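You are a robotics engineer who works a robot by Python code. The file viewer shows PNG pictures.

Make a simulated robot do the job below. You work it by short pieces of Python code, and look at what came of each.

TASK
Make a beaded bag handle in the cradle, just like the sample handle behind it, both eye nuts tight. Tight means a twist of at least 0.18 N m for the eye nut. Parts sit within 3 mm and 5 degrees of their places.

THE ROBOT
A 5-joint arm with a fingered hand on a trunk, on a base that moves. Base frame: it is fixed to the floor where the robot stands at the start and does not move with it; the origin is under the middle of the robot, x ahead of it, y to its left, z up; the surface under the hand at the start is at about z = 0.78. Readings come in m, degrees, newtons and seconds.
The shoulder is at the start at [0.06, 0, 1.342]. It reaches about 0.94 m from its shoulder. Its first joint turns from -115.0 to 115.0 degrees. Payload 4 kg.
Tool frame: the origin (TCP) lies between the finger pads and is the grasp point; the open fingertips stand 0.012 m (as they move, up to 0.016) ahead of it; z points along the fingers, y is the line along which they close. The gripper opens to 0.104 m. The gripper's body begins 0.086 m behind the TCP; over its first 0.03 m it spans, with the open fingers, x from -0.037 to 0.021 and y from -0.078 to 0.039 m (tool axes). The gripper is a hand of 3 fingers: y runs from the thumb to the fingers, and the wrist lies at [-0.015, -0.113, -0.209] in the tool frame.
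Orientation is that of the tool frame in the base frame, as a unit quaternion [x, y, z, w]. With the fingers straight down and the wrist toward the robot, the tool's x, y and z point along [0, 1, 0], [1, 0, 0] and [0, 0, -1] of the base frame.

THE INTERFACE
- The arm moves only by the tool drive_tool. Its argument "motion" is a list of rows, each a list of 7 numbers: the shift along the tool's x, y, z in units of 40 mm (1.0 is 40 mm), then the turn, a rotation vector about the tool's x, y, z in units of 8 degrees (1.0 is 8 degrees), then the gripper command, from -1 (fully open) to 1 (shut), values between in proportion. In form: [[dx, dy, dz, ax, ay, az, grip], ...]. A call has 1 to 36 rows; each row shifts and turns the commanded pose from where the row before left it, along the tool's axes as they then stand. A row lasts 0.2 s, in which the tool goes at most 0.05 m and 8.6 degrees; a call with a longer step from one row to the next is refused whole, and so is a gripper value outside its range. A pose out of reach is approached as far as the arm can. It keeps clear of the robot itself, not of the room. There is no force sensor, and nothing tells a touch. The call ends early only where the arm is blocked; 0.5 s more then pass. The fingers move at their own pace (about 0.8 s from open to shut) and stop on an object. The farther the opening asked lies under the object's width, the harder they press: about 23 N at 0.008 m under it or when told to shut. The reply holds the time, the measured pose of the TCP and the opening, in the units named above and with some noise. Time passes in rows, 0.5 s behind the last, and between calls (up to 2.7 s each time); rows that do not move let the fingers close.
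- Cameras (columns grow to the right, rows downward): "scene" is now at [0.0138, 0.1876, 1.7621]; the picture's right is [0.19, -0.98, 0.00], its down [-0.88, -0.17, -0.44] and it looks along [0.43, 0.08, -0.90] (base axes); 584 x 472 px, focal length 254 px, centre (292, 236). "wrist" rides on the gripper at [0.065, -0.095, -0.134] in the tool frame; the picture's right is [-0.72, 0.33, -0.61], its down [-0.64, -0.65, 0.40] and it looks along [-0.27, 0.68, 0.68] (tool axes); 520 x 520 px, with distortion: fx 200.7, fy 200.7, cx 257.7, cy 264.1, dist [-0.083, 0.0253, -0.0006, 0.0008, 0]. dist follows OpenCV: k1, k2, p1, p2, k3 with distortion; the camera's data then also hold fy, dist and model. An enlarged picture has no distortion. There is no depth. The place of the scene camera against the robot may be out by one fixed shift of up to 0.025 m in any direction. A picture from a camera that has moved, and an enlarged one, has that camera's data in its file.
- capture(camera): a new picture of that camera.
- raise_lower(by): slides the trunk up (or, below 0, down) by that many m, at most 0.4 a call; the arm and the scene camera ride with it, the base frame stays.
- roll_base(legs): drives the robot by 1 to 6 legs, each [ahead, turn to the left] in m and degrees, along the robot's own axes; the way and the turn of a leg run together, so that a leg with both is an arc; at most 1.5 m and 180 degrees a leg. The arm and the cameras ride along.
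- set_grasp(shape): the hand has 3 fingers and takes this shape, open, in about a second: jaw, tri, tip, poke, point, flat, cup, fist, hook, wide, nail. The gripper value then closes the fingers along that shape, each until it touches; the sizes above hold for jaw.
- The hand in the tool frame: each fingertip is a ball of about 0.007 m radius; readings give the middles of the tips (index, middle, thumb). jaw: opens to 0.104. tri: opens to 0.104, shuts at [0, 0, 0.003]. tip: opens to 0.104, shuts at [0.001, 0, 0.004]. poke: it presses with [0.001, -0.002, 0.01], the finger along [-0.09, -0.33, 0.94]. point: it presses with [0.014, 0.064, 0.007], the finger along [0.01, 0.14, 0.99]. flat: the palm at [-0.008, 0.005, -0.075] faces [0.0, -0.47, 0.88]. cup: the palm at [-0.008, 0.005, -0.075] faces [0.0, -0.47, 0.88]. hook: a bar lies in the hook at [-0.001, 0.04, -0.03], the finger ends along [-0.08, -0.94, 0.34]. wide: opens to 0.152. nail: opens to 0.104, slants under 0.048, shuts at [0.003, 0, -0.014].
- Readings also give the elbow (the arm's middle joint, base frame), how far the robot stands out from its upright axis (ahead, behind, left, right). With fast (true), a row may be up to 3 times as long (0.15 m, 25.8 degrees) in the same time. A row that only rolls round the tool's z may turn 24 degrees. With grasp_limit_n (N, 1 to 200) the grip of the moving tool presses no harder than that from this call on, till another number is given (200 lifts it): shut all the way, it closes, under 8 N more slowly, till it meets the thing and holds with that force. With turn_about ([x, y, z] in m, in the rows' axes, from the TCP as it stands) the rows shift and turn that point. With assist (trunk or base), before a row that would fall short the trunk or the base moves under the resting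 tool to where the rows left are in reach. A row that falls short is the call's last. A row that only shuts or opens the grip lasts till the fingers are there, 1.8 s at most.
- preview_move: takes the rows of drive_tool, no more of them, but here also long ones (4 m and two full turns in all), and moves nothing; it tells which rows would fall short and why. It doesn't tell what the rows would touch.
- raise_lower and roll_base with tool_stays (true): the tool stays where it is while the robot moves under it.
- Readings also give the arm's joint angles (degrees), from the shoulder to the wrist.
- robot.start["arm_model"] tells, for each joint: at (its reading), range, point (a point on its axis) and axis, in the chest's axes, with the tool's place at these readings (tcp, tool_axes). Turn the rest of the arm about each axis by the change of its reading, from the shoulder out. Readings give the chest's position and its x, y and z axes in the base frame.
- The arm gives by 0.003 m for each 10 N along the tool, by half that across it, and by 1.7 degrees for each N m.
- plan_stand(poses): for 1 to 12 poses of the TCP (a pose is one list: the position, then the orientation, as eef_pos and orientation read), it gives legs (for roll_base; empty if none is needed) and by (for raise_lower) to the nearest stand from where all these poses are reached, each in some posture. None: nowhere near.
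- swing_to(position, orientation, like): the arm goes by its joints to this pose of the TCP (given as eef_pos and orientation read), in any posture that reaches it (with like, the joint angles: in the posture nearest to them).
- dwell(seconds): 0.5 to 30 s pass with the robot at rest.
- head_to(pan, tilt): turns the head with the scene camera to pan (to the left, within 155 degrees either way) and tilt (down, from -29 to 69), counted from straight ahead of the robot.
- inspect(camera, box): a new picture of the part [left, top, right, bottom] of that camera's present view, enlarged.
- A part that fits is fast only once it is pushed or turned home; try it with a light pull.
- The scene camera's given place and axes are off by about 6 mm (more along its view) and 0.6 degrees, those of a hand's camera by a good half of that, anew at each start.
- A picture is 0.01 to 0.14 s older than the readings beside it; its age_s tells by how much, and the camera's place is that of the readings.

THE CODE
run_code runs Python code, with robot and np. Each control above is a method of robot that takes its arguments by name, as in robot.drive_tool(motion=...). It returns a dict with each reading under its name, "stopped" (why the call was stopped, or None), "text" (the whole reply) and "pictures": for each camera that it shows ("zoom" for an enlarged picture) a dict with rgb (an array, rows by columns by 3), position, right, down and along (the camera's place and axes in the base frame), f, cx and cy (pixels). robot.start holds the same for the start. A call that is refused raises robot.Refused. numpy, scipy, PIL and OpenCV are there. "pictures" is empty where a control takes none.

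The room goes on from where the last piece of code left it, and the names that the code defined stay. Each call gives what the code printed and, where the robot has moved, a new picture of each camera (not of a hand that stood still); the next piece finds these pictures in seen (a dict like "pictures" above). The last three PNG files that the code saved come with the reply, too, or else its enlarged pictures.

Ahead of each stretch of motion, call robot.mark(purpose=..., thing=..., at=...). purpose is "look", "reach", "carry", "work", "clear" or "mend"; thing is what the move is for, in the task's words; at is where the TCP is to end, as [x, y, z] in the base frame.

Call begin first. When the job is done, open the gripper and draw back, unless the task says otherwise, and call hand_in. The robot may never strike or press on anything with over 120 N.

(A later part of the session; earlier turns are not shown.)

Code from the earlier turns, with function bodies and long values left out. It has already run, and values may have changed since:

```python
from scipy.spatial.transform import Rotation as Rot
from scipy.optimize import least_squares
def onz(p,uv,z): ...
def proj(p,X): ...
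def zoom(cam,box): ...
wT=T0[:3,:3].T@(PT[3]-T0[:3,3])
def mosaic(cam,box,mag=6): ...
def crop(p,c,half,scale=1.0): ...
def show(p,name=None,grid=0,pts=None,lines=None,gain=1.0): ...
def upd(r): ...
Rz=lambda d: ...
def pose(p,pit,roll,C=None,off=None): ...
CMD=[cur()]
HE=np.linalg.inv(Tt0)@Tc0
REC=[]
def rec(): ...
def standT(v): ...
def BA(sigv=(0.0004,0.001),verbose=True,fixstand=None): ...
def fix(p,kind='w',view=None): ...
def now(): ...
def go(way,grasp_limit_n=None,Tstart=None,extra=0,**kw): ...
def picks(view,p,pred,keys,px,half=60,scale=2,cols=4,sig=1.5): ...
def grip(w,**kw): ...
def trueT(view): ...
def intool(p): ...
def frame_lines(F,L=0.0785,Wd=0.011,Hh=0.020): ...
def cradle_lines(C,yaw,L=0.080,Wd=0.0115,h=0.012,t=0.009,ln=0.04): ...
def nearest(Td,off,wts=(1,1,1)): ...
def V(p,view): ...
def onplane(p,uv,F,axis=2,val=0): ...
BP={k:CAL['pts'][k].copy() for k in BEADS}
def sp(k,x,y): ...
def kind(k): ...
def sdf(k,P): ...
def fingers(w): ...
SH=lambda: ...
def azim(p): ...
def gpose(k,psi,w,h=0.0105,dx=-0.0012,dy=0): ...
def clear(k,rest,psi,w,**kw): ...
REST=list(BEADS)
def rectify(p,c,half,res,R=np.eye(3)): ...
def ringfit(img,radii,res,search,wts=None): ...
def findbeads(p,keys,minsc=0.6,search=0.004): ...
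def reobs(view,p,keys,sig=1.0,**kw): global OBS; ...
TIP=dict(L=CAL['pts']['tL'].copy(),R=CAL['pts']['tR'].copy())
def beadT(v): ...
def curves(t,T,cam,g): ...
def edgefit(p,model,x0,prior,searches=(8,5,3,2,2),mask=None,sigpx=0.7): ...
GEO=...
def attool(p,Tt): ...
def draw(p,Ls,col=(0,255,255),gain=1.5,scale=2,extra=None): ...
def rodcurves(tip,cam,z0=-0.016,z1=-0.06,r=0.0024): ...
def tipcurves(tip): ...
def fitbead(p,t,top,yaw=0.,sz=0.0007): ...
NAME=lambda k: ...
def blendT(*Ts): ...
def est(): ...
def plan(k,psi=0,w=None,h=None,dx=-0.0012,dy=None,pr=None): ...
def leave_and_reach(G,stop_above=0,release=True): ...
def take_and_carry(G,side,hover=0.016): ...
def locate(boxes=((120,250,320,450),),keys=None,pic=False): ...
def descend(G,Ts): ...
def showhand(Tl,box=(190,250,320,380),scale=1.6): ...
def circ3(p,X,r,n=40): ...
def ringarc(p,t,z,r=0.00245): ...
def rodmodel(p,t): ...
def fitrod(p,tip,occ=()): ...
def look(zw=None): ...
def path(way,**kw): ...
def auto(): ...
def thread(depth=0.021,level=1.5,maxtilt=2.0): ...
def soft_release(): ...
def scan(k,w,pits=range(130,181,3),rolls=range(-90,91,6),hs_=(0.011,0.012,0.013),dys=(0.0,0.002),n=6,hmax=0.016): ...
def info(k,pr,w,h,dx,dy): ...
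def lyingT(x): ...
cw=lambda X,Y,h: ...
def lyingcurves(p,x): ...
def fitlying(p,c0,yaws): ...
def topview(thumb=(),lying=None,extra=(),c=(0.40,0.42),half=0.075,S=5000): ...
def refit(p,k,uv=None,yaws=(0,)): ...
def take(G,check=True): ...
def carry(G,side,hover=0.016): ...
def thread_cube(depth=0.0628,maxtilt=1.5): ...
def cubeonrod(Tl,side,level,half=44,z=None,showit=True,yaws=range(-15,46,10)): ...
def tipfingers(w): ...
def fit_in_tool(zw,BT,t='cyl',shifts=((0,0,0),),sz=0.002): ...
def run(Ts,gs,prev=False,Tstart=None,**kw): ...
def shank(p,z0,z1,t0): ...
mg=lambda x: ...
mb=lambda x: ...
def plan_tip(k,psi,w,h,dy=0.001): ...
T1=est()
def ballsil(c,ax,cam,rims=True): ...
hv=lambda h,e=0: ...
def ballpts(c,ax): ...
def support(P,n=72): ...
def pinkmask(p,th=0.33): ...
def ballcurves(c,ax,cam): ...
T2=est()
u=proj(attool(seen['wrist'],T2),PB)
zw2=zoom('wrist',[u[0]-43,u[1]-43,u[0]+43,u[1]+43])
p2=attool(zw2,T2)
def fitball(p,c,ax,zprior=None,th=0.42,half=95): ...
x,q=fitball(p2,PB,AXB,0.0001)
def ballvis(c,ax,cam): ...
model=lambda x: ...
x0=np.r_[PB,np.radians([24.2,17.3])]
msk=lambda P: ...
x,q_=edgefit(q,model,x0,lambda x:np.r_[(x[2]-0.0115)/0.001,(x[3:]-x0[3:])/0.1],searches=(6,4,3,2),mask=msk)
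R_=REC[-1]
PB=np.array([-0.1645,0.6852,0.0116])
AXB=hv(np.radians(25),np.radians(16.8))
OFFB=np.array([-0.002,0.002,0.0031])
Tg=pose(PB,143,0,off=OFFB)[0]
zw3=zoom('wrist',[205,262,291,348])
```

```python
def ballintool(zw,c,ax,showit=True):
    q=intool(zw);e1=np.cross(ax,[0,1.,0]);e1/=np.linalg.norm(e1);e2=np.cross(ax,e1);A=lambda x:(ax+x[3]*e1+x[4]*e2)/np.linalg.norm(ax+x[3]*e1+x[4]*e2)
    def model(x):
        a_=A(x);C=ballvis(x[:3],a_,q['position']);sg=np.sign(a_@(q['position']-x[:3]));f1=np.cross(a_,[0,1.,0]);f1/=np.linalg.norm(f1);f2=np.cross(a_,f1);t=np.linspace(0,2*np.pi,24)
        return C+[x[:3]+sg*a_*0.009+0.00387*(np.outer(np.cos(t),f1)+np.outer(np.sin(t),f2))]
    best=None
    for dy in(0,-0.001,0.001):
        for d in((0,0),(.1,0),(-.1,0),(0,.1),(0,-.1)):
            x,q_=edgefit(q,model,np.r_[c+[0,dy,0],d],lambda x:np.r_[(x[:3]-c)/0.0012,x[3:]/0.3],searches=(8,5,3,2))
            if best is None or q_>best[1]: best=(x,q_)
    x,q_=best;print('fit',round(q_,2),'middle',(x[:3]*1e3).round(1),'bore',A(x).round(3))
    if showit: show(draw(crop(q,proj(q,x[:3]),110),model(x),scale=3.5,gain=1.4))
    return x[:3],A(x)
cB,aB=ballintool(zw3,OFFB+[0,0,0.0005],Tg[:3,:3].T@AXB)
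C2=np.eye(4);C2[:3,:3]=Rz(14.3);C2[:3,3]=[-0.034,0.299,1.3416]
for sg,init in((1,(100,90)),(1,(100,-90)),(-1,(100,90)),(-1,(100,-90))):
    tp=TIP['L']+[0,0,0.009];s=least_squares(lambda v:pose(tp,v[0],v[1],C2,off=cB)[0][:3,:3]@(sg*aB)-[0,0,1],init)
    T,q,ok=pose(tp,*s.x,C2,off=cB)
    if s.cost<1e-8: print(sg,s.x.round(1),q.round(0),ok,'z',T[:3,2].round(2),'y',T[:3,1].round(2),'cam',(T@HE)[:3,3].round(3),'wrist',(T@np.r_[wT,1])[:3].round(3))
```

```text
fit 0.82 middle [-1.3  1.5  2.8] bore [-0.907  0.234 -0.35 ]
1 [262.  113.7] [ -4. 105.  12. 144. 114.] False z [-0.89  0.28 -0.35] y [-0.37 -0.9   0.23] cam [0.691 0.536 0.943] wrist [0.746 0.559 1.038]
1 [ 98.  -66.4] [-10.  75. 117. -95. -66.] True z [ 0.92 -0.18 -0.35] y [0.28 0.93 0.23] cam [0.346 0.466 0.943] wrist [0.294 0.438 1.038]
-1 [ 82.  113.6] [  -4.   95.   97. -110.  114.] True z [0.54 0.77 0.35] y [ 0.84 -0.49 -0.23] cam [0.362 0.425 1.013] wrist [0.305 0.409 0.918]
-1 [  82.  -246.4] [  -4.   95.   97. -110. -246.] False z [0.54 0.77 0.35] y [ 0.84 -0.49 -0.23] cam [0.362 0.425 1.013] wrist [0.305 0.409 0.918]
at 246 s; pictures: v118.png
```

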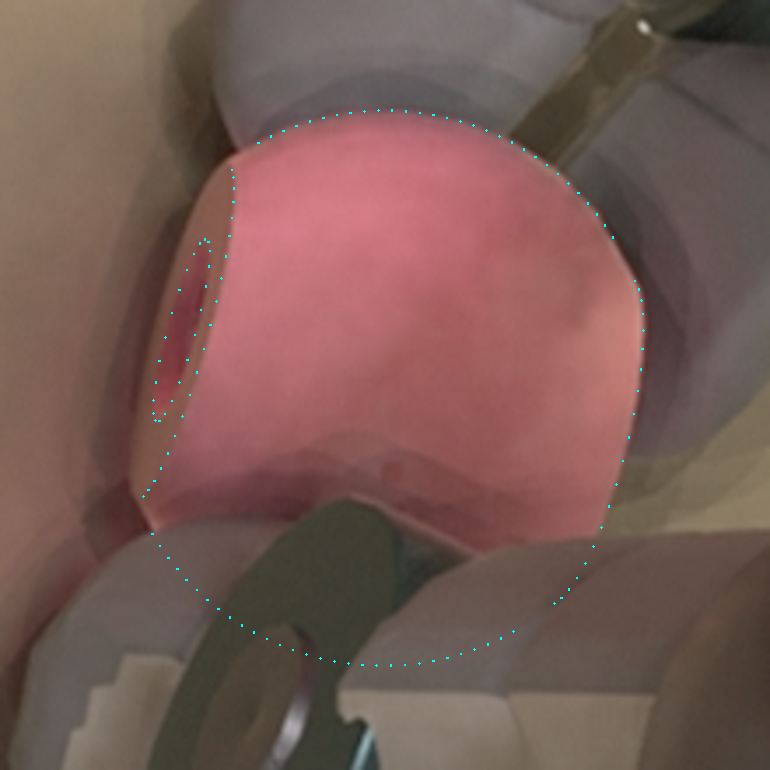

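```python
robot.mark(purpose='mend',thing='pink ball bead back to the left rod',at=(TIP['L']+[0,0,0.02]).round(4).tolist())
Ts=est();p0=Ts[:3,3]
r=go([(*(p0+[0,0,0.05]),143,0,0),(-0.10,0.655,0.25,143,0,0),(-0.085,0.63,0.62,143,0,0)],v=0.04,acc=0.011,blend=0.04,Tstart=Ts);print(r['fingertips'],r['joint angles'])
assert r['opening']>0.01
r=upd(robot.raise_lower(by=0.4));CMD[0]=now();rec();print(r['text'])
```

```text
t 250.7 pos [-0.0862  0.63    0.6192] err mm [-1.2  0.  -0.8] deg [ 0.22  0.24 -0.09] open 0.0152
   cam-cmd mm [-0.4 -0.3  0.8] deg [ 0.25  0.21 -0.12] 19 rows
[[0.0064, 0.0155, 0.0038], [-0.0107, 0.0134, 0.0038], [-0.0003, -0.0143, 0.0022]] [-5.8, -3.6, 0.0, 134.5, 0.0, 11.8, 0.3]
t: 256.1
eef_pos: [-0.0873, 0.6294, 1.0176]
orientation: [-0.033, 0.999, 0.002, -0.002]
opening: 0.0142
shape: jaw
fingertips: [[0.0064, 0.0155, 0.0038], [-0.0107, 0.0134, 0.0038], [-0.0012, -0.015, 0.0025]]
joint angles: [-5.8, -3.7, 0.0, 134.4, 0.0, 12.2, 0.3]
elbow: [-0.0421, 0.2228, 1.432]
trunk travel left (down, up): [-0.601, 0.389]
robot x, y, heading: [-0.0422, 0.1485, 88.3]
stands out: [0.533, 0.286, 0.326, 0.326]
chest position: [-0.043, 0.149, 1.0885]
chest axes: [[0.0299, 0.9996, -0.0001], [-0.9996, 0.0299, 0.0], [0.0, 0.0001, 1.0]]
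head pan, tilt: [11.1, 64.1]
at 256 s; pictures: scene, wrist
```

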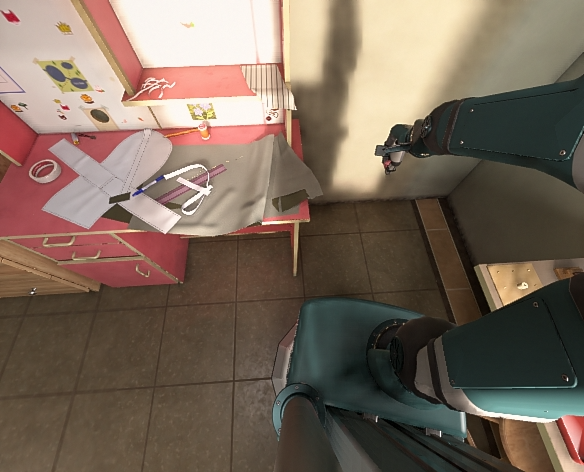

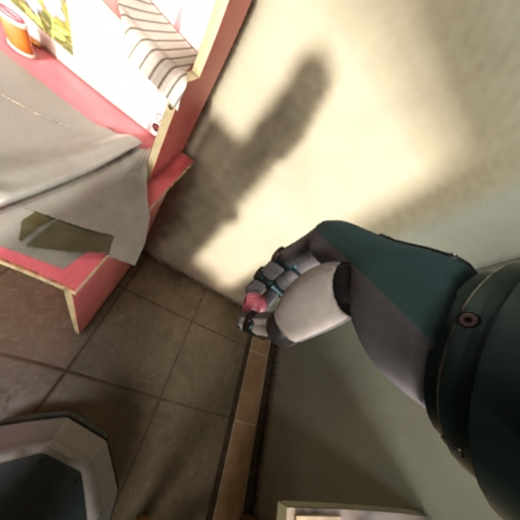

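```python
r=upd(robot.roll_base(legs=[[0.15,0],[0,-74]]));CMD[0]=now();rec();print(r['text'])
```

```text
t: 260.6
eef_pos: [0.4114, 0.4718, 1.0191]
orientation: [0.574, 0.819, 0.002, -0.001]
opening: 0.0147
shape: jaw
fingertips: [[0.0051, 0.0136, 0.0038], [-0.0107, 0.0134, 0.0038], [-0.0012, -0.015, 0.0025]]
joint angles: [-5.9, -3.8, 0.0, 134.2, 0.0, 12.7, 0.3]
elbow: [0.0334, 0.3154, 1.428]
trunk travel left (down, up): [-0.601, 0.389]
robot x, y, heading: [-0.0398, 0.2954, 14.3]
stands out: [0.533, 0.286, 0.326, 0.326]
chest position: [-0.0396, 0.2979, 1.0881]
chest axes: [[0.9692, 0.2461, 0.0001], [-0.2461, 0.9692, -0.0002], [-0.0001, 0.0001, 1.0]]
head pan, tilt: [11.1, 64.2]
at 261 s; pictures: scene, wrist
```

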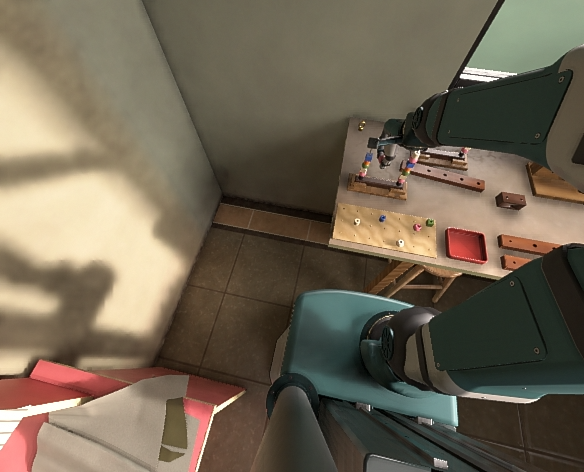

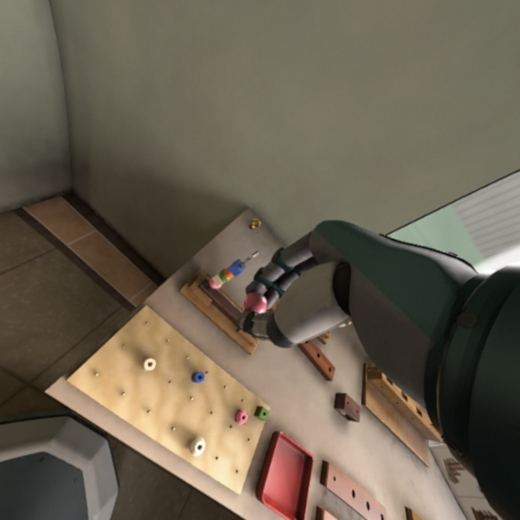

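```python
print(REST,{k:BP[k].round(4) for k in REST})
zw4=zoom('wrist',[212,260,298,346]);cB,aB=ballintool(zw4,cB,aB)
```

```text
['ccylL', 'bcyl', 'cball', 'crack', 'gcube'] {'ccylL': array([0.3631, 0.4651, 0.8041]), 'bcyl': array([0.4091, 0.3974, 0.8039]), 'cball': array([0.3516, 0.3229, 0.8035]), 'crack': array([0.4271, 0.2893, 0.8036]), 'gcube': array([0.4606, 0.257 , 0.8033])}
fit 0.83 middle [-2.2  2.1  2.6] bore [-0.89   0.254 -0.38 ]
at 261 s; pictures: v119.png
```

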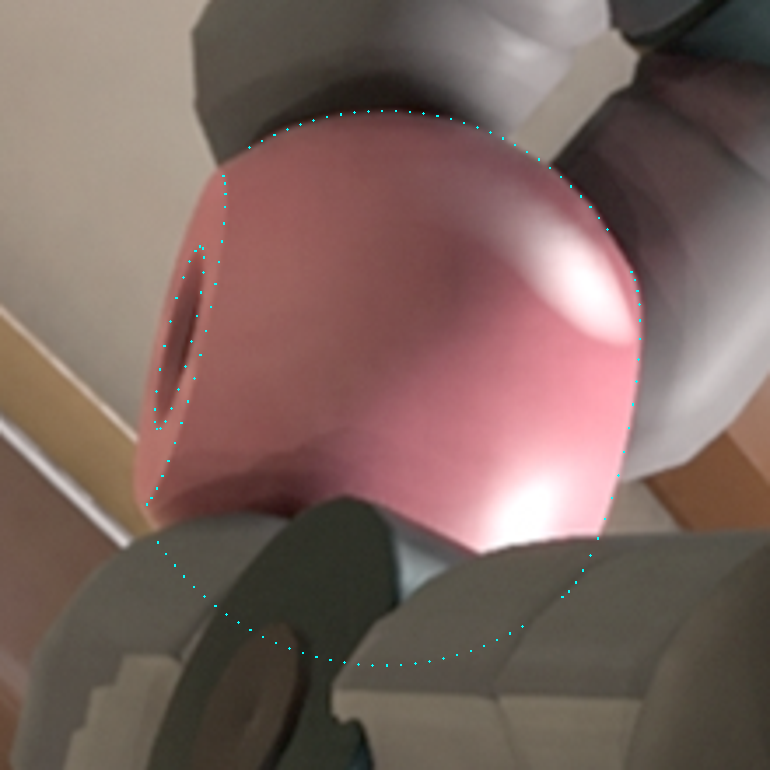

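```python
Tn=est();print([REC[-1][k][:3,3].round(4) for k in('cam','eef','cmd','fk')])
za=zoom('wrist',[120,330,300,510]);pa=attool(za,Tn);f=findbeads(pa,REST,minsc=0.5,search=0.008)
for k,v in f.items(): print(k,((onz(pa,v[0],BP[k][2])-BP[k])*1e3).round(1),round(v[1],2) if np.isscalar(v[1]) else '')
zr=zoom('wrist',[200,215,286,301]);pr_=attool(zr,Tn)
sr=fix(zoom('scene',[330,120,427,198]),'s')
rodL=lambda t:[np.array([t,t-[0,0,0.046]])]
show(draw(pr_,rodmodel(pr_,TIP['L']),scale=1.6),'a');show(draw(sr,rodmodel(sr,TIP['L'])+rodmodel(sr,TIP['R']),scale=1.6),'b')
```

```text
[array([0.4124, 0.4717, 1.0186]), array([0.4114, 0.4718, 1.0191]), array([0.4124, 0.4717, 1.0186]), array([0.4097, 0.4723, 1.0185])]
ccylL [-0.4  0.   0. ] 0.88
bcyl [-0.9  0.   0. ] 0.93
cball [-1.   0.9  0. ] 0.82
crack [-0.1  1.   0. ] 0.83
gcube [-0.6  1.6  0. ] 0.93
at 261 s; pictures: a.png, b.png
```

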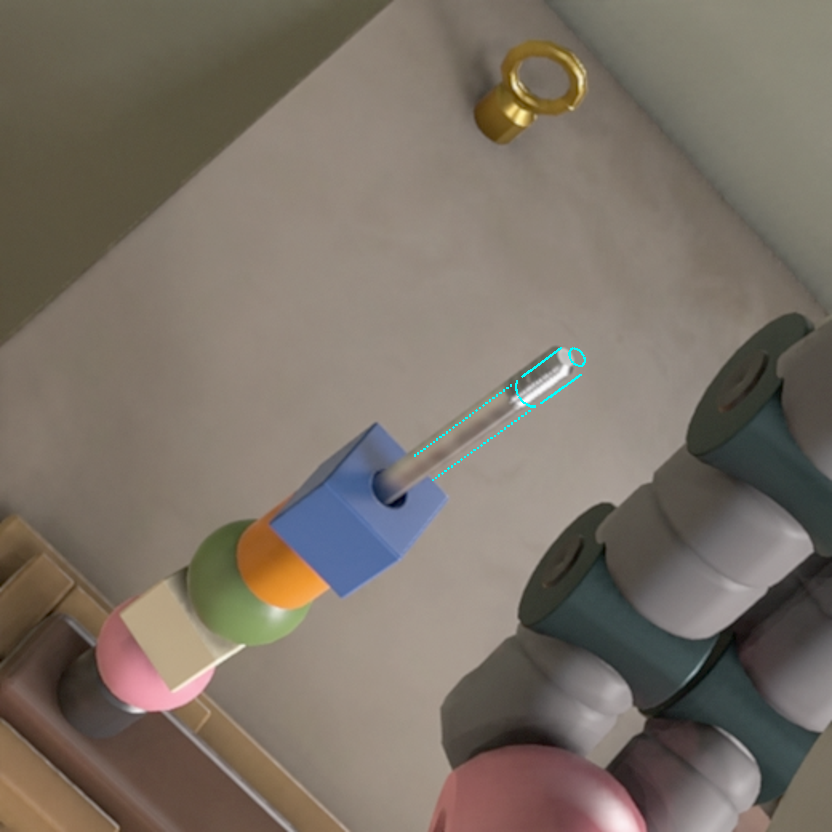

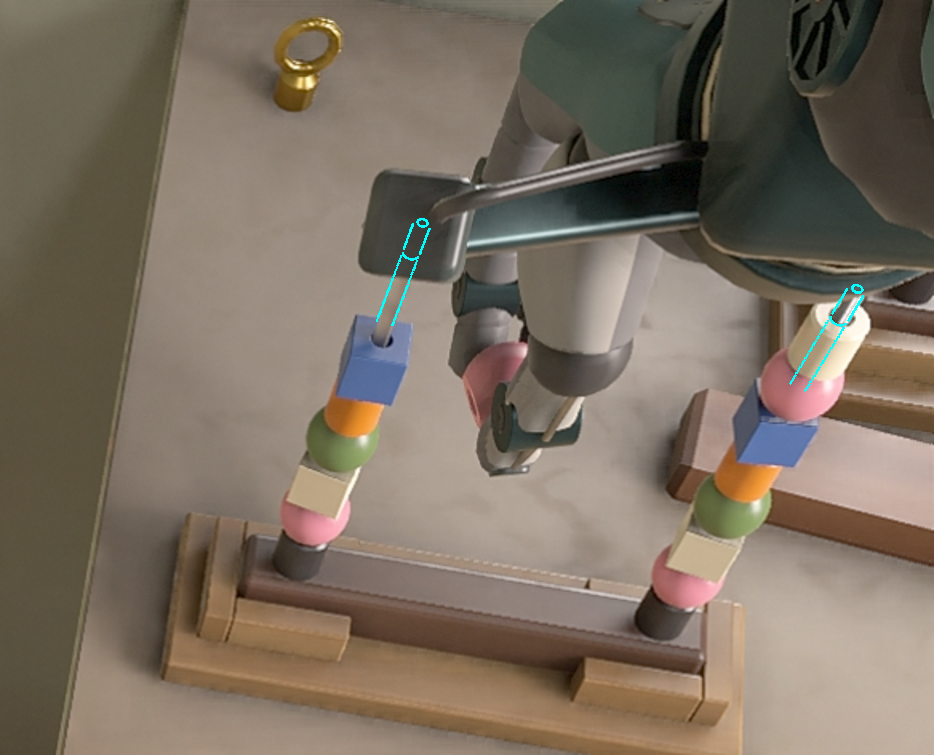

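```python
tpv,qv,_=fitrod(pr_,TIP['L']);print((tpv-TIP['L'])*1e3,qv)
def upright(aB,off,p,init):
    return least_squares(lambda v:pose(p,v[0],v[1],off=off)[0][:3,:3]@aB-[0,0,1],init).x
BOT=cB-0.009*aB;tp=TIP['L'];pr=upright(aB,BOT,tp,(98,-66));T,q,ok=pose(tp,*pr,off=BOT);print(pr,q,ok,(T@HE)[:3,3])
r=go([(*(tp+[-0.03,-0.01,0.03]),*(pr+[8,12]),0),(*(tp+[0,0,0.012]),*pr,0)],off=BOT,v=0.03,w=6,acc=0.008,vend=0.005,blend=0.02,Tstart=Tn);print(r['fingertips'])
Th=est();zw5=zoom('wrist',[200,262,286,348]);ph=attool(zw5,Th);sh=fix(zoom('scene',[330,110,427,188]),'s')
show(draw(ph,rodmodel(ph,tp),scale=1.6),'a');show(draw(sh,rodmodel(sh,tp),scale=1.6),'b')
```

```text
[-1.8  1.1  0. ] 0.8659712405342511
[ 98.6805 -64.126 ] [-10.1663  26.0726 140.1966 -67.5888 -64.126 ] True [0.3445 0.4681 0.9454]
t 264.6 pos [0.5129 0.5088 0.9889] err mm [-0.1 -0.4  0.1] deg [-0.12 -0.05 -0.03] open 0.0133
   cam-cmd mm [-0.7  0.8  0.9] deg [-0.03 -0.09  0.18] 18 rows
[[0.0051, 0.0136, 0.0038], [-0.0095, 0.0126, 0.0041], [-0.0002, -0.0147, 0.0036]]
at 265 s; pictures: scene, wrist, a.png, b.png
```

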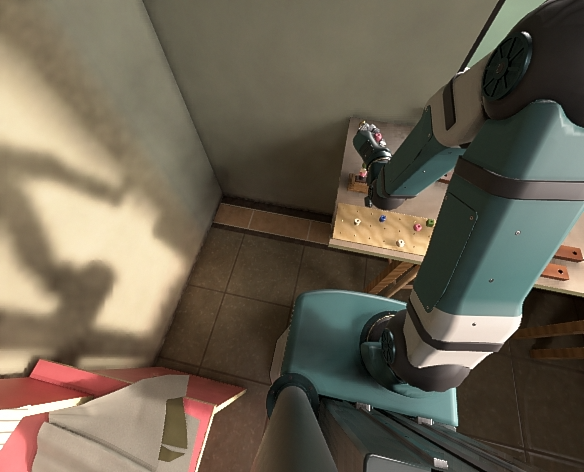

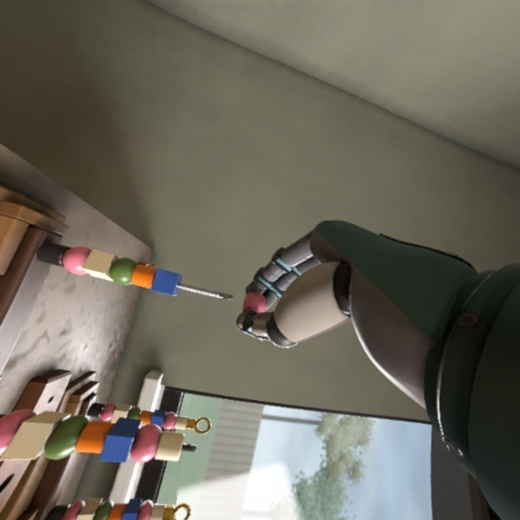

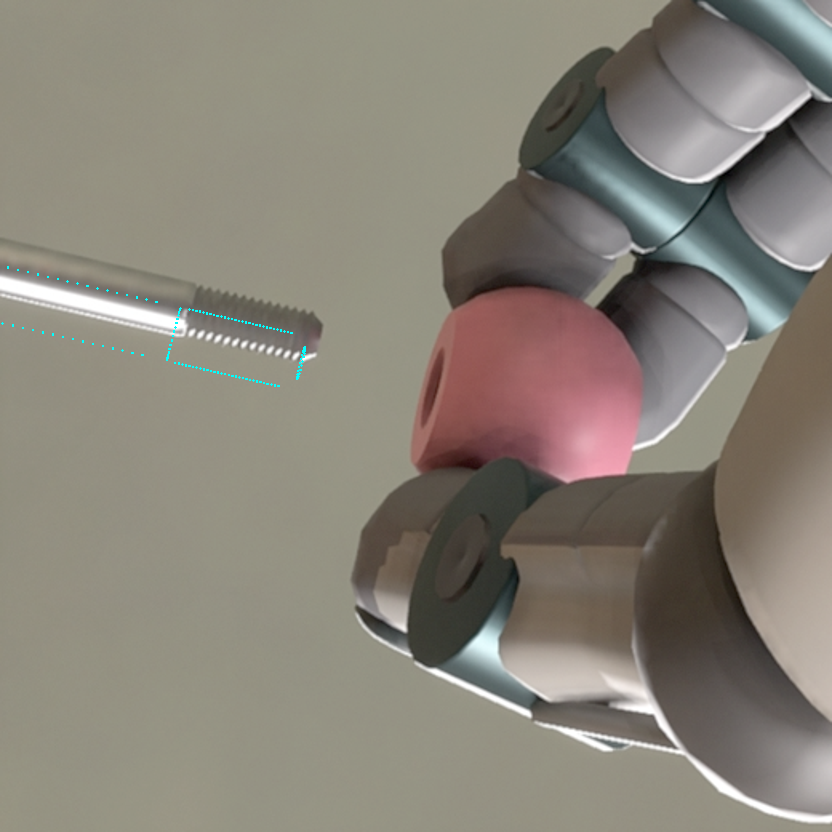

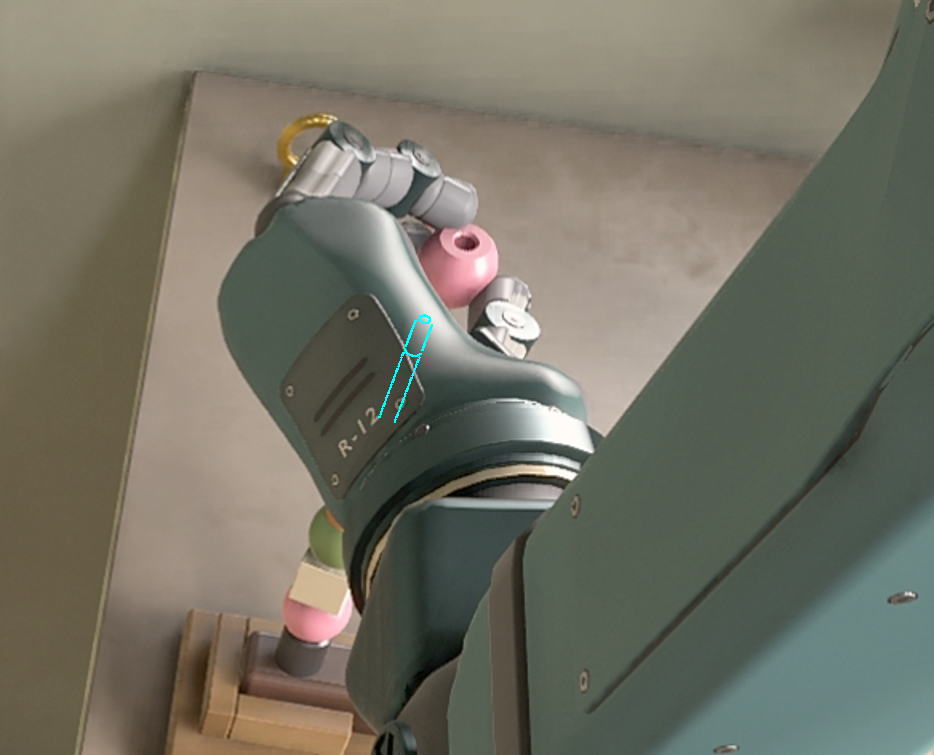

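```python
cB,aB=ballintool(zw5,cB,aB,showit=False)
zc=zoom('wrist',[30,215,240,425]);zc2=zoom('wrist',[130,240,216,326]);zc3=zoom('wrist',[30,215,116,301]);zc4=zoom('wrist',[120,400,206,486])
ZBAR=0.815
COL=['cyl','ball','cube','ball','cyl','cube','ball','cyl']
def colcurves(side,levels,cam,yaws={}):
    C=[]
    for l in levels:
        t=COL[l-1];top=np.r_[TIP[side][:2],ZBAR+0.018*l];cs=curves(t,beadT(np.r_[top,0,0,np.radians(yaws.get((side,l),14.1))]),cam,GEO[t]);C+=cs[1:] if t=='cube' else cs[2:]
    return C
YW={('L',3):-1.5,('R',3):2.5,('R',6):19.5,('L',6):12.2}
p=attool(zc,Th);show(draw(p,colcurves('L',range(1,7),p['position'],YW)+colcurves('R',range(1,9),p['position'],YW),scale=2),'a')
```

```text
fit 0.8 middle [-1.9  2.   2.9] bore [-0.899  0.239 -0.368]
at 265 s; pictures: a.png
```

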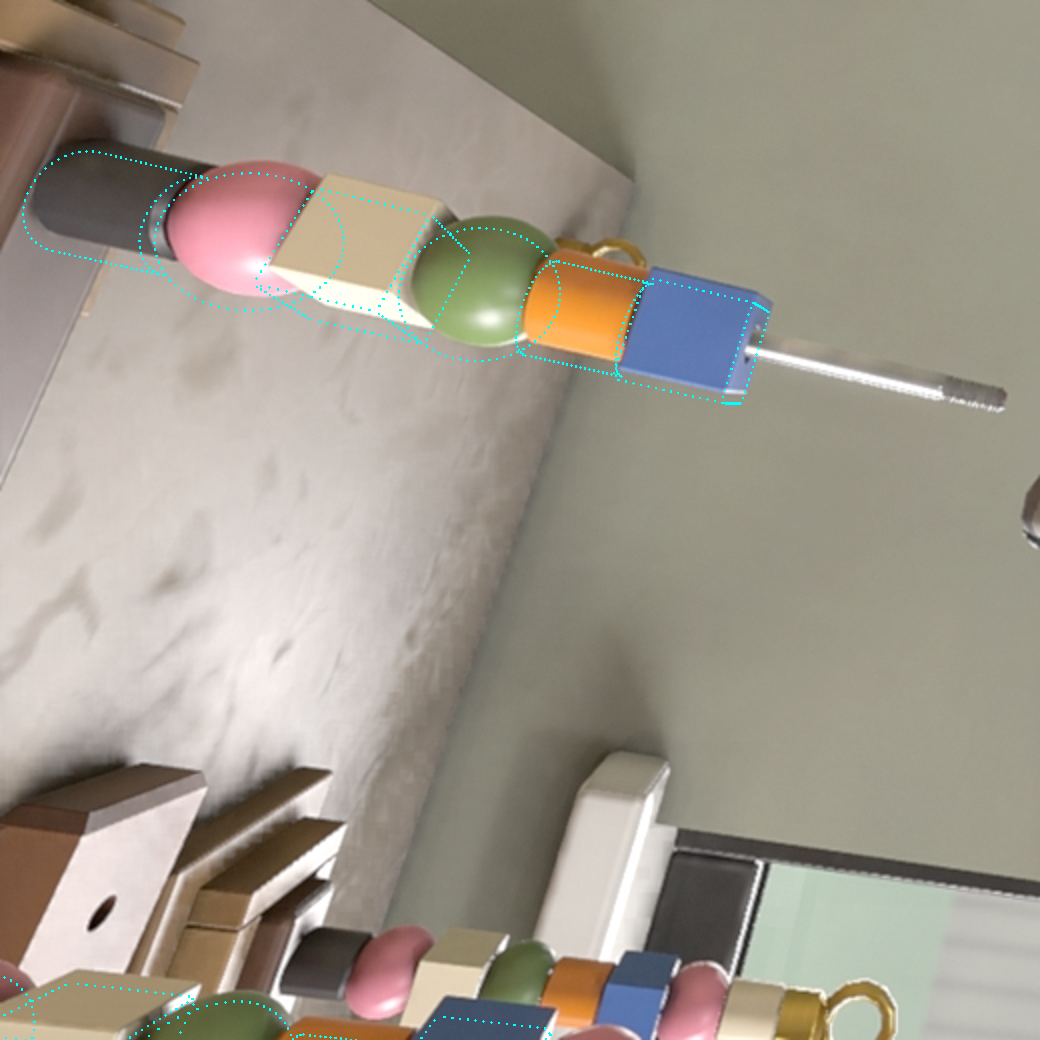

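```python
mz=mosaic('wrist',[28,220,250,480],mag=4);p=attool(mz,Th)
def colvis(side,levels,cam,yaws):
    C=[]
    for l in levels:
        t=COL[l-1];top=np.r_[TIP[side][:2],ZBAR+0.018*l];c=top-[0,0,0.009]
        if t=='ball': C+=ballsil(c,np.array([0,0,1.]),cam,rims=False)
        elif t=='cyl': C+=rodcurves(top,cam,-0.004,-0.016,0.00847)
        else: C+=curves(t,beadT(np.r_[top,0,0,np.radians(yaws.get((side,l),14.1))]),cam,GEO[t])[1:]
    return C
def rodside(t,cam,z1):
    d=(t-cam)*[1,1,0];d/=np.linalg.norm(d);e=np.array([-d[1],d[0],0])
    return rodcurves(t,cam,-0.014,z1,0.00242)*2+[t+np.linspace(-0.0012,0.0012,12)[:,None]*e]*2
M0=colvis('L',range(1,7),p['position'],YW)+rodside(TIP['L'],p['position'],-0.044)+colvis('R',range(4,9),p['position'],YW)
piv=TIP['L']
def mv(x,C): R=Rot.from_rotvec(x[3:6]).as_matrix();return [(c-piv)@R.T+piv+x[:3] for c in C]
best=None
for dn in(-0.002,0,0.002):
    x,q_=edgefit(p,lambda x:mv(x,M0),np.r_[-0.0007+dn,0.0028,0.0013,0,0,0],lambda x:np.r_[x[:3]/0.004,x[3:]/0.01],searches=(7,5,3,2,2));print((x[:3]*1e3).round(2),np.degrees(x[3:]).round(2),round(q_,2))
    if best is None or q_>best[1]: best=(x,q_)
XF=best[0];show(draw(p,mv(XF,M0),scale=1.1),'a')
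```

```text
[ 0.75  3.13 -0.18] [-0.1  -0.08 -0.76] 0.54
[ 0.25  3.01 -0.1 ] [-0.05 -0.26 -0.64] 0.53
[-0.95  1.9   0.9 ] [ 0.4  -0.79  0.41] 0.43
at 265 s; pictures: a.png
```

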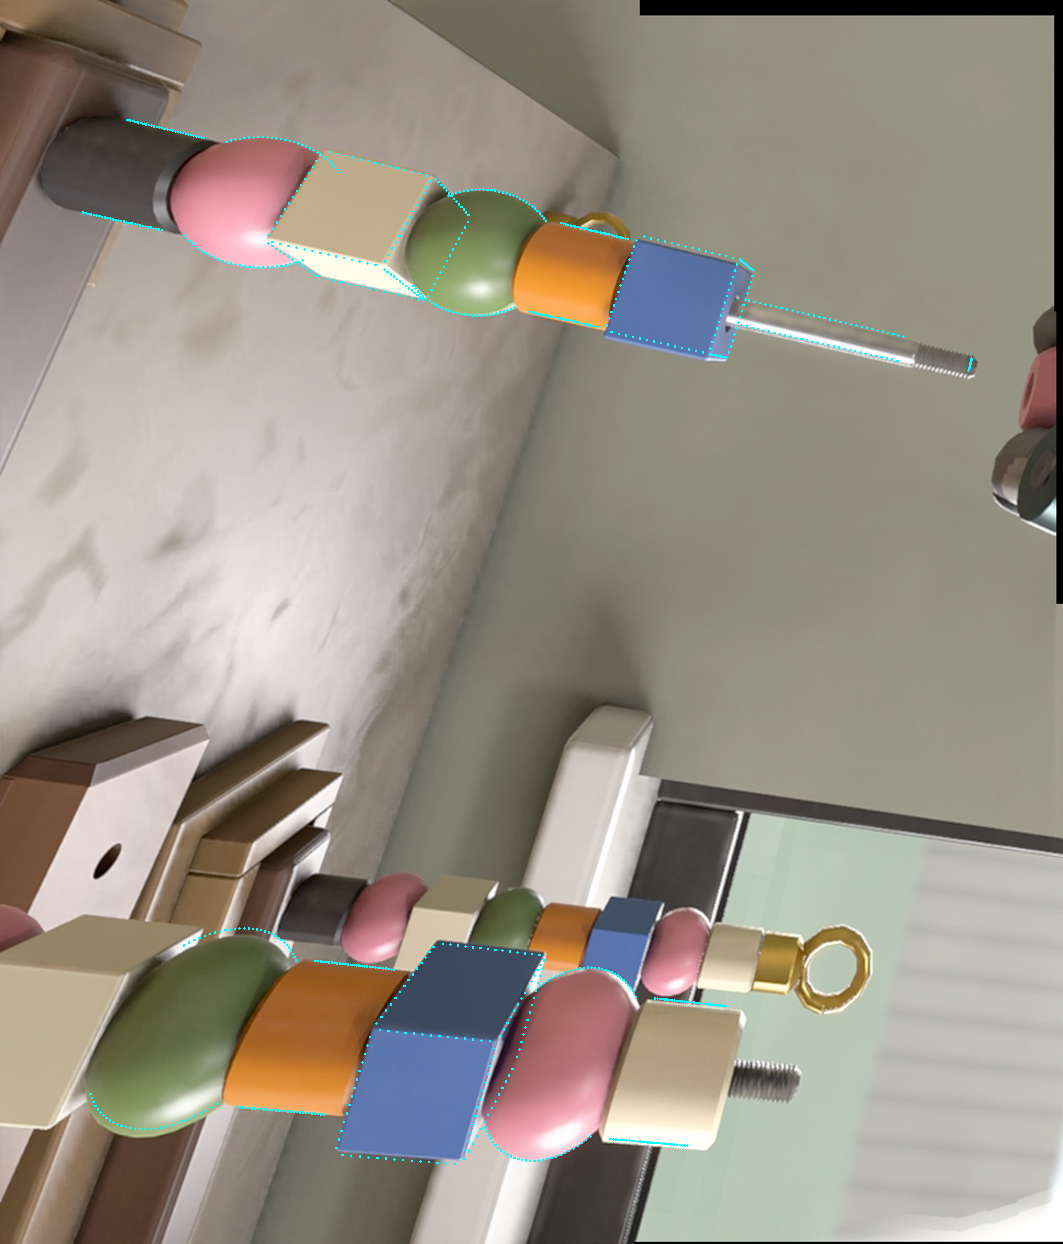

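```python
# 1. rod tip and ball in the hand camera (same picture)
def tipfit(p,t0,depth=None):
    d=(t0-p['position'])*[1,1,0];d/=np.linalg.norm(d);e=np.array([-d[1],d[0],0])
    def model(x):
        t=t0+e*x[0]+[0,0,x[1]];L=np.linspace(-1,1,12)[:,None]
        return rodcurves(t,p['position'],-0.013,-0.030,0.00242)+[t+L*e*0.0011]+[t+s*e*(0.0015+0.0009*(L+1)/2)-np.array([0,0,1.])*0.0009*(L+1)/2 for s in(1,-1)]
    best=None
    for a in np.arange(-0.004,0.0041,0.001):
        for b in(-0.001,0,0.001,0.002):
            x,q_=edgefit(p,model,[a,b],lambda x:x/0.01,searches=(4,3,2))
            if best is None or q_>best[1]: best=(x,q_)
    x,q_=best;print('tip: left, up mm',(x*1e3).round(2),round(q_,2));return t0+e*x[0]+[0,0,x[1]],d,e,model(x)
tw,dW,eW,Lw=tipfit(ph,TIP['L']);bw=(Th@np.r_[cB,1])[:3];print('ball - tip (wrist): along',(bw-tw)@dW*1e3,'left',(bw-tw)@eW*1e3,'up',(bw-tw)[2]*1e3)
show(draw(ph,Lw,scale=1.5),'a')
# 2. head camera: offset from the column
def colfit(p,M,init=(0,0)):
    r_,d_=np.array(p['right']),np.array(p['down']);best=None
    for a in(-0.001,0,0.001):
        for b in(-0.001,0,0.001):
            x,q_=edgefit(p,lambda x:[c+r_*x[0]+d_*x[1] for c in M],[a+init[0],b+init[1]],lambda x:x/0.01,searches=(3,2,2))
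            if best is None or q_>best[1]: best=(x,q_)
    x,q_=best;print('col',(x*1e3).round(2),round(q_,2));return r_*x[0]+d_*x[1]
Ma=colvis('L',range(1,4),sr['position'],YW);Mb=colvis('L',[6],sr['position'],YW)+rodcurves(TIP['L'],sr['position'],-0.022,-0.044,0.00242)
oa=colfit(sr,Ma);ob_=colfit(sr,Mb);oa2=colfit(sh,Ma)
aw=Th[:3,:3]@aB
def bm(c):
    f1=np.cross(aw,[0,1.,0]);f1/=np.linalg.norm(f1);f2=np.cross(aw,f1);t=np.linspace(0,2*np.pi,30)
    return ballsil(c,aw,sh['position'],rims=False)+[c+aw*0.009+r*(np.outer(np.cos(t),f1)+np.outer(np.sin(t),f2)) for r in(0.00387,0.00713)]
oball=colfit(sh,bm(bw),init=(0.002,0))
show(np.hstack([draw(crop(sr,(245,230),(70,150)),[c+oa for c in Ma]+[c+ob_ for c in Mb],scale=3),draw(crop(sh,(250,280),(70,150)),[c+oa2 for c in Ma]+[c+oball for c in bm(bw)],scale=3)]),'b')
# ball relative to the tip, height from the hand camera
ts=TIP['L']+ob_+(oa2-oa);bs=onz(sh,proj(sh,bw+oball),ts[2]+(bw-tw)[2]);print('ball - tip (head): along',(bs-ts)@dW*1e3,'left',(bs-ts)@eW*1e3)
```

```text
tip: left, up mm [2.36 0.94] 0.75
ball - tip (wrist): along -0.22149516821298126 left -2.0457347929975436 up 20.294419811371476
col [ 0.41 -0.25] 0.78
col [0.55 0.51] 0.73
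col [ 0.57 -0.21] 0.78
col [2.77 0.96] 0.74
ball - tip (head): along 0.7607620300544963 left -1.922956550111926
at 265 s; pictures: a.png, b.png
```

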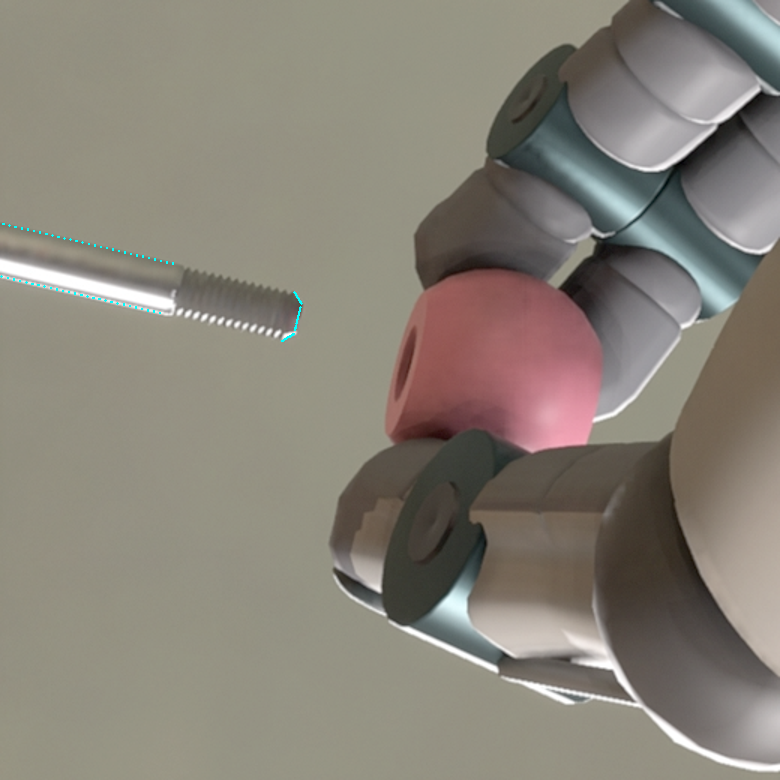

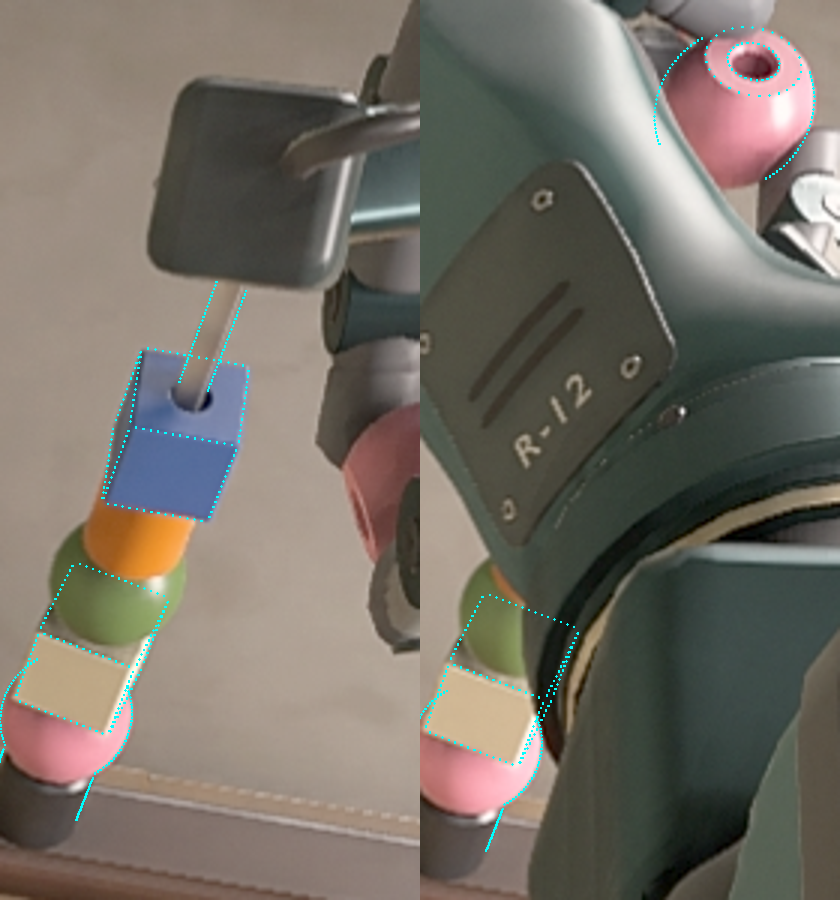

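```python
BOT=cB-0.009*aB;pr=upright(aB,BOT,tw,pr);print(pr)
r=go([(*(tw+[0,0,0.005]),*pr,0),(*(tw-[0,0,0.003]),*pr,0)],off=BOT,v=0.005,acc=0.003,blend=0.003,Tstart=Th);print(r['fingertips'])
Th2=est();zw6=zoom('wrist',[200,262,286,348]);ph2=attool(zw6,Th2);c2,a2=ballintool(zw6,cB,aB,showit=False)
show(draw(ph2,rodmodel(ph2,tw)+ballvis((Th2@np.r_[cB,1])[:3],Th2[:3,:3]@aB,ph2['position']),scale=1.6),'a')
```

```text
[ 98.673  -65.3579]
t 265.9 pos [0.5121 0.5101 0.9747] err mm [-0.3 -1.4 -0.4] deg [-0.07 -0.   -0.  ] open 0.0133
   cam-cmd mm [-0.4 -0.7 -0.9] deg [-0.05 -0.13  0.09] 5 rows
[[0.0051, 0.0136, 0.0038], [-0.0095, 0.0126, 0.0041], [-0.0002, -0.0147, 0.0036]]
fit 0.73 middle [-1.9  2.   2.9] bore [-0.898  0.238 -0.369]
at 266 s; pictures: scene, wrist, a.png
```

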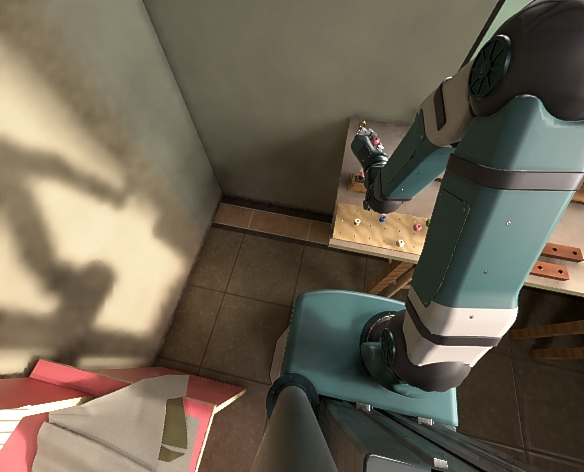

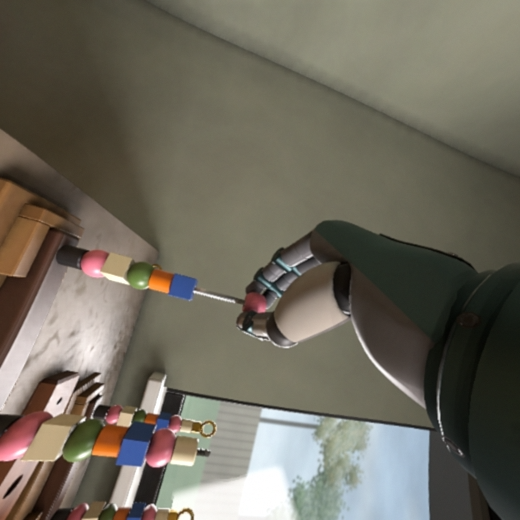

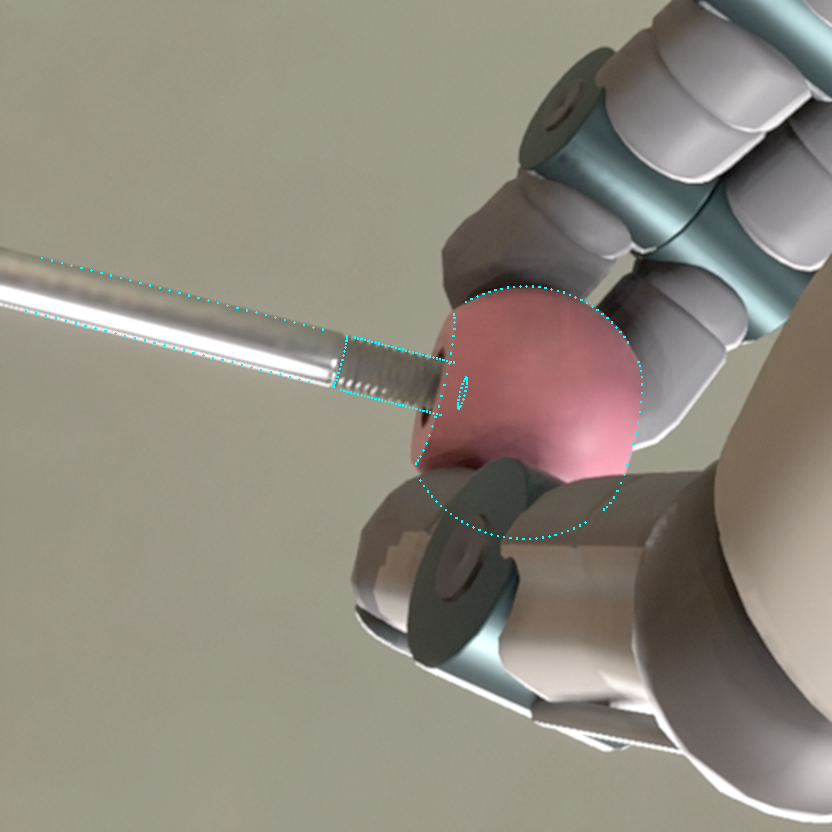

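```python
r=go([(*(tw-[0,0,0.028]),*pr,0)],off=BOT,v=0.008,acc=0.004,Tstart=Th2);print(r['fingertips'])
zw7=zoom('wrist',[200,262,286,348]);c2,a2=ballintool(zw7,cB,aB)
assert np.linalg.norm(c2-cB)<0.0015
G=plan('ccylL');print(G['info']);Ts=est();p0=Ts[:3,3];back=-Ts[:3,2]*[1,1,0];back/=np.linalg.norm(back);P=G['T'][:3,3]
way=[(*(p0+back*0.045+[0,0,0.004]),*pr,0.034),(*(P+[0.015,0,0.085]),*(0.85*G['pr']+0.15*pr),G['w']),(*(P+[0,0,0.03]),*G['pr'],G['w'])]
Ts_,gs_,Y=path(way,start=np.r_[p0,pr,0.034],v=0.035,acc=0.012,vend=0.006,blend=0.025)
print(np.array([np.r_[T[:3,3],(T@HE)[:3,3],pose(y[:3],y[3],y[4])[1]] for T,y in zip(Ts_,Y)]).round(3))
```

```text
t 267.6 pos [0.5133 0.5108 0.9496] err mm [ 0.9 -0.7 -0.5] deg [ 0.02 -0.02  0.07] open 0.0133
   cam-cmd mm [ 0.5 -0.2 -0.7] deg [ 0.09 -0.07  0.08] 6 rows
[[0.0051, 0.0136, 0.0038], [-0.0095, 0.0126, 0.0041], [-0.0002, -0.0147, 0.0036]]
fit 0.76 middle [-1.9  1.8  2.6] bore [-0.898  0.233 -0.372]
ccylL pr [143.   0.] clear 55.2 (bcyl) own 3.0 pin 10.9 board 4.0
not ok rows [(3, array([-13.,  26., 148., -70., -59.])), (4, array([-13.,  23., 149., -65., -53.])), (5, array([-12.,  21., 149., -60., -48.]))]
Traceback (most recent call last):
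  File "code120", line 7, in <module>
    Ts_,gs_,Y=path(way,start=np.r_[p0,pr,0.034],v=0.035,acc=0.012,vend=0.006,blend=0.025)
              ~~~~^^^^^^^^^^^^^^^^^^^^^^^^^^^^^^^^^^^^^^^^^^^^^^^^^^^^^^^^^^^^^^^^^^^^^^^
  File "code47", line 5, in path
    assert all(pose(y[:3],y[3],y[4],kw.get('C'),kw.get('off'))[2] for y in Y),'out of reach'
           ~~~^^^^^^^^^^^^^^^^^^^^^^^^^^^^^^^^^^^^^^^^^^^^^^^^^^^^^^^^^^^^^^^
AssertionError: out of reach
at 268 s; pictures: scene, wrist, v129.png
```

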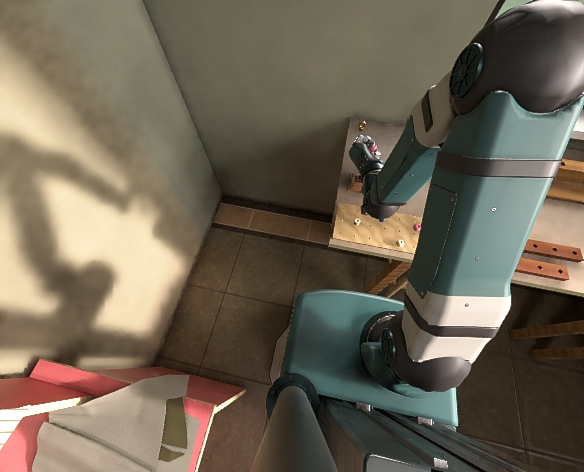

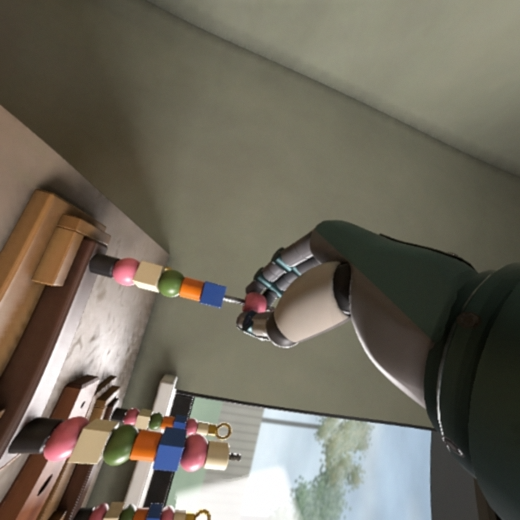

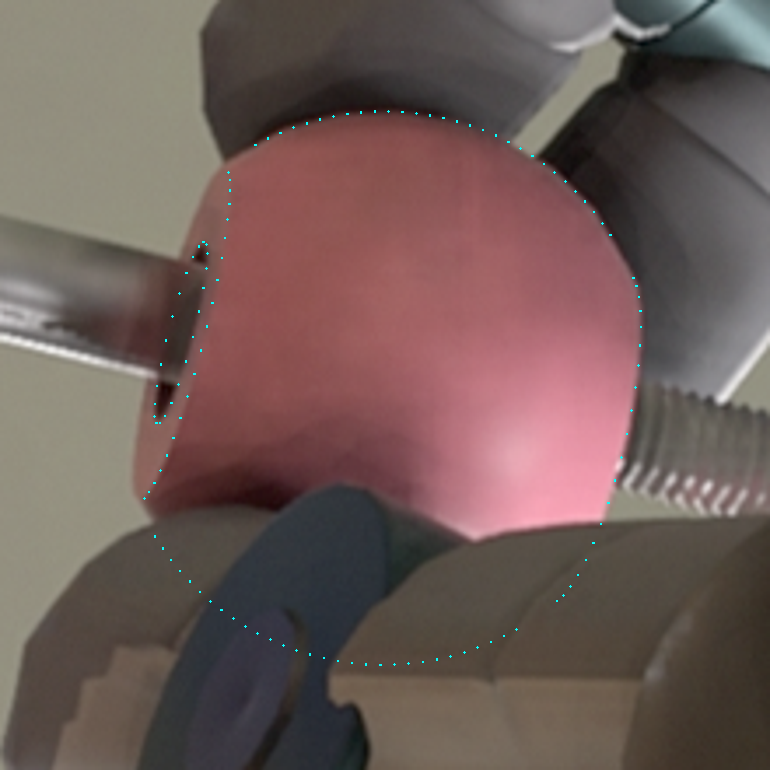

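```python
zN=zoom('wrist',[180,400,266,486]);pN=attool(zN,Ts);show(draw(pN,[],scale=2,gain=1.2),'a')
way=[(*(p0+back*0.032+[0,0,0.004]),*(pr+[7,4]),0.034),(*(p0+[-0.085,-0.015,-0.02]),132,-25,0.03),(*(P+[0.008,0,0.075]),143,0,G['w']),(*(P+[0,0,0.03]),*G['pr'],G['w'])]
Ts_,gs_,Y=path(way,start=np.r_[p0,pr,0.034],v=0.035,acc=0.012,vend=0.006,blend=0.025)
print(np.array([np.r_[T[:3,3],(T@HE)[:3,3],pose(y[:3],y[3],y[4])[1]] for T,y in zip(Ts_,Y)]).round(3))
```

```text
not ok rows [(13, array([ -7.,  14., 147., -19.,  -1.])), (14, array([ -7.,  17., 148., -22.,  -0.])), (15, array([ -7.,  21., 148., -25.,   0.]))]
Traceback (most recent call last):
  File "code121", line 4, in <module>
    Ts_,gs_,Y=path(way,start=np.r_[p0,pr,0.034],v=0.035,acc=0.012,vend=0.006,blend=0.025)
              ~~~~^^^^^^^^^^^^^^^^^^^^^^^^^^^^^^^^^^^^^^^^^^^^^^^^^^^^^^^^^^^^^^^^^^^^^^^
  File "code47", line 5, in path
    assert all(pose(y[:3],y[3],y[4],kw.get('C'),kw.get('off'))[2] for y in Y),'out of reach'
           ~~~^^^^^^^^^^^^^^^^^^^^^^^^^^^^^^^^^^^^^^^^^^^^^^^^^^^^^^^^^^^^^^^
AssertionError: out of reach
at 268 s; pictures: a.png
```

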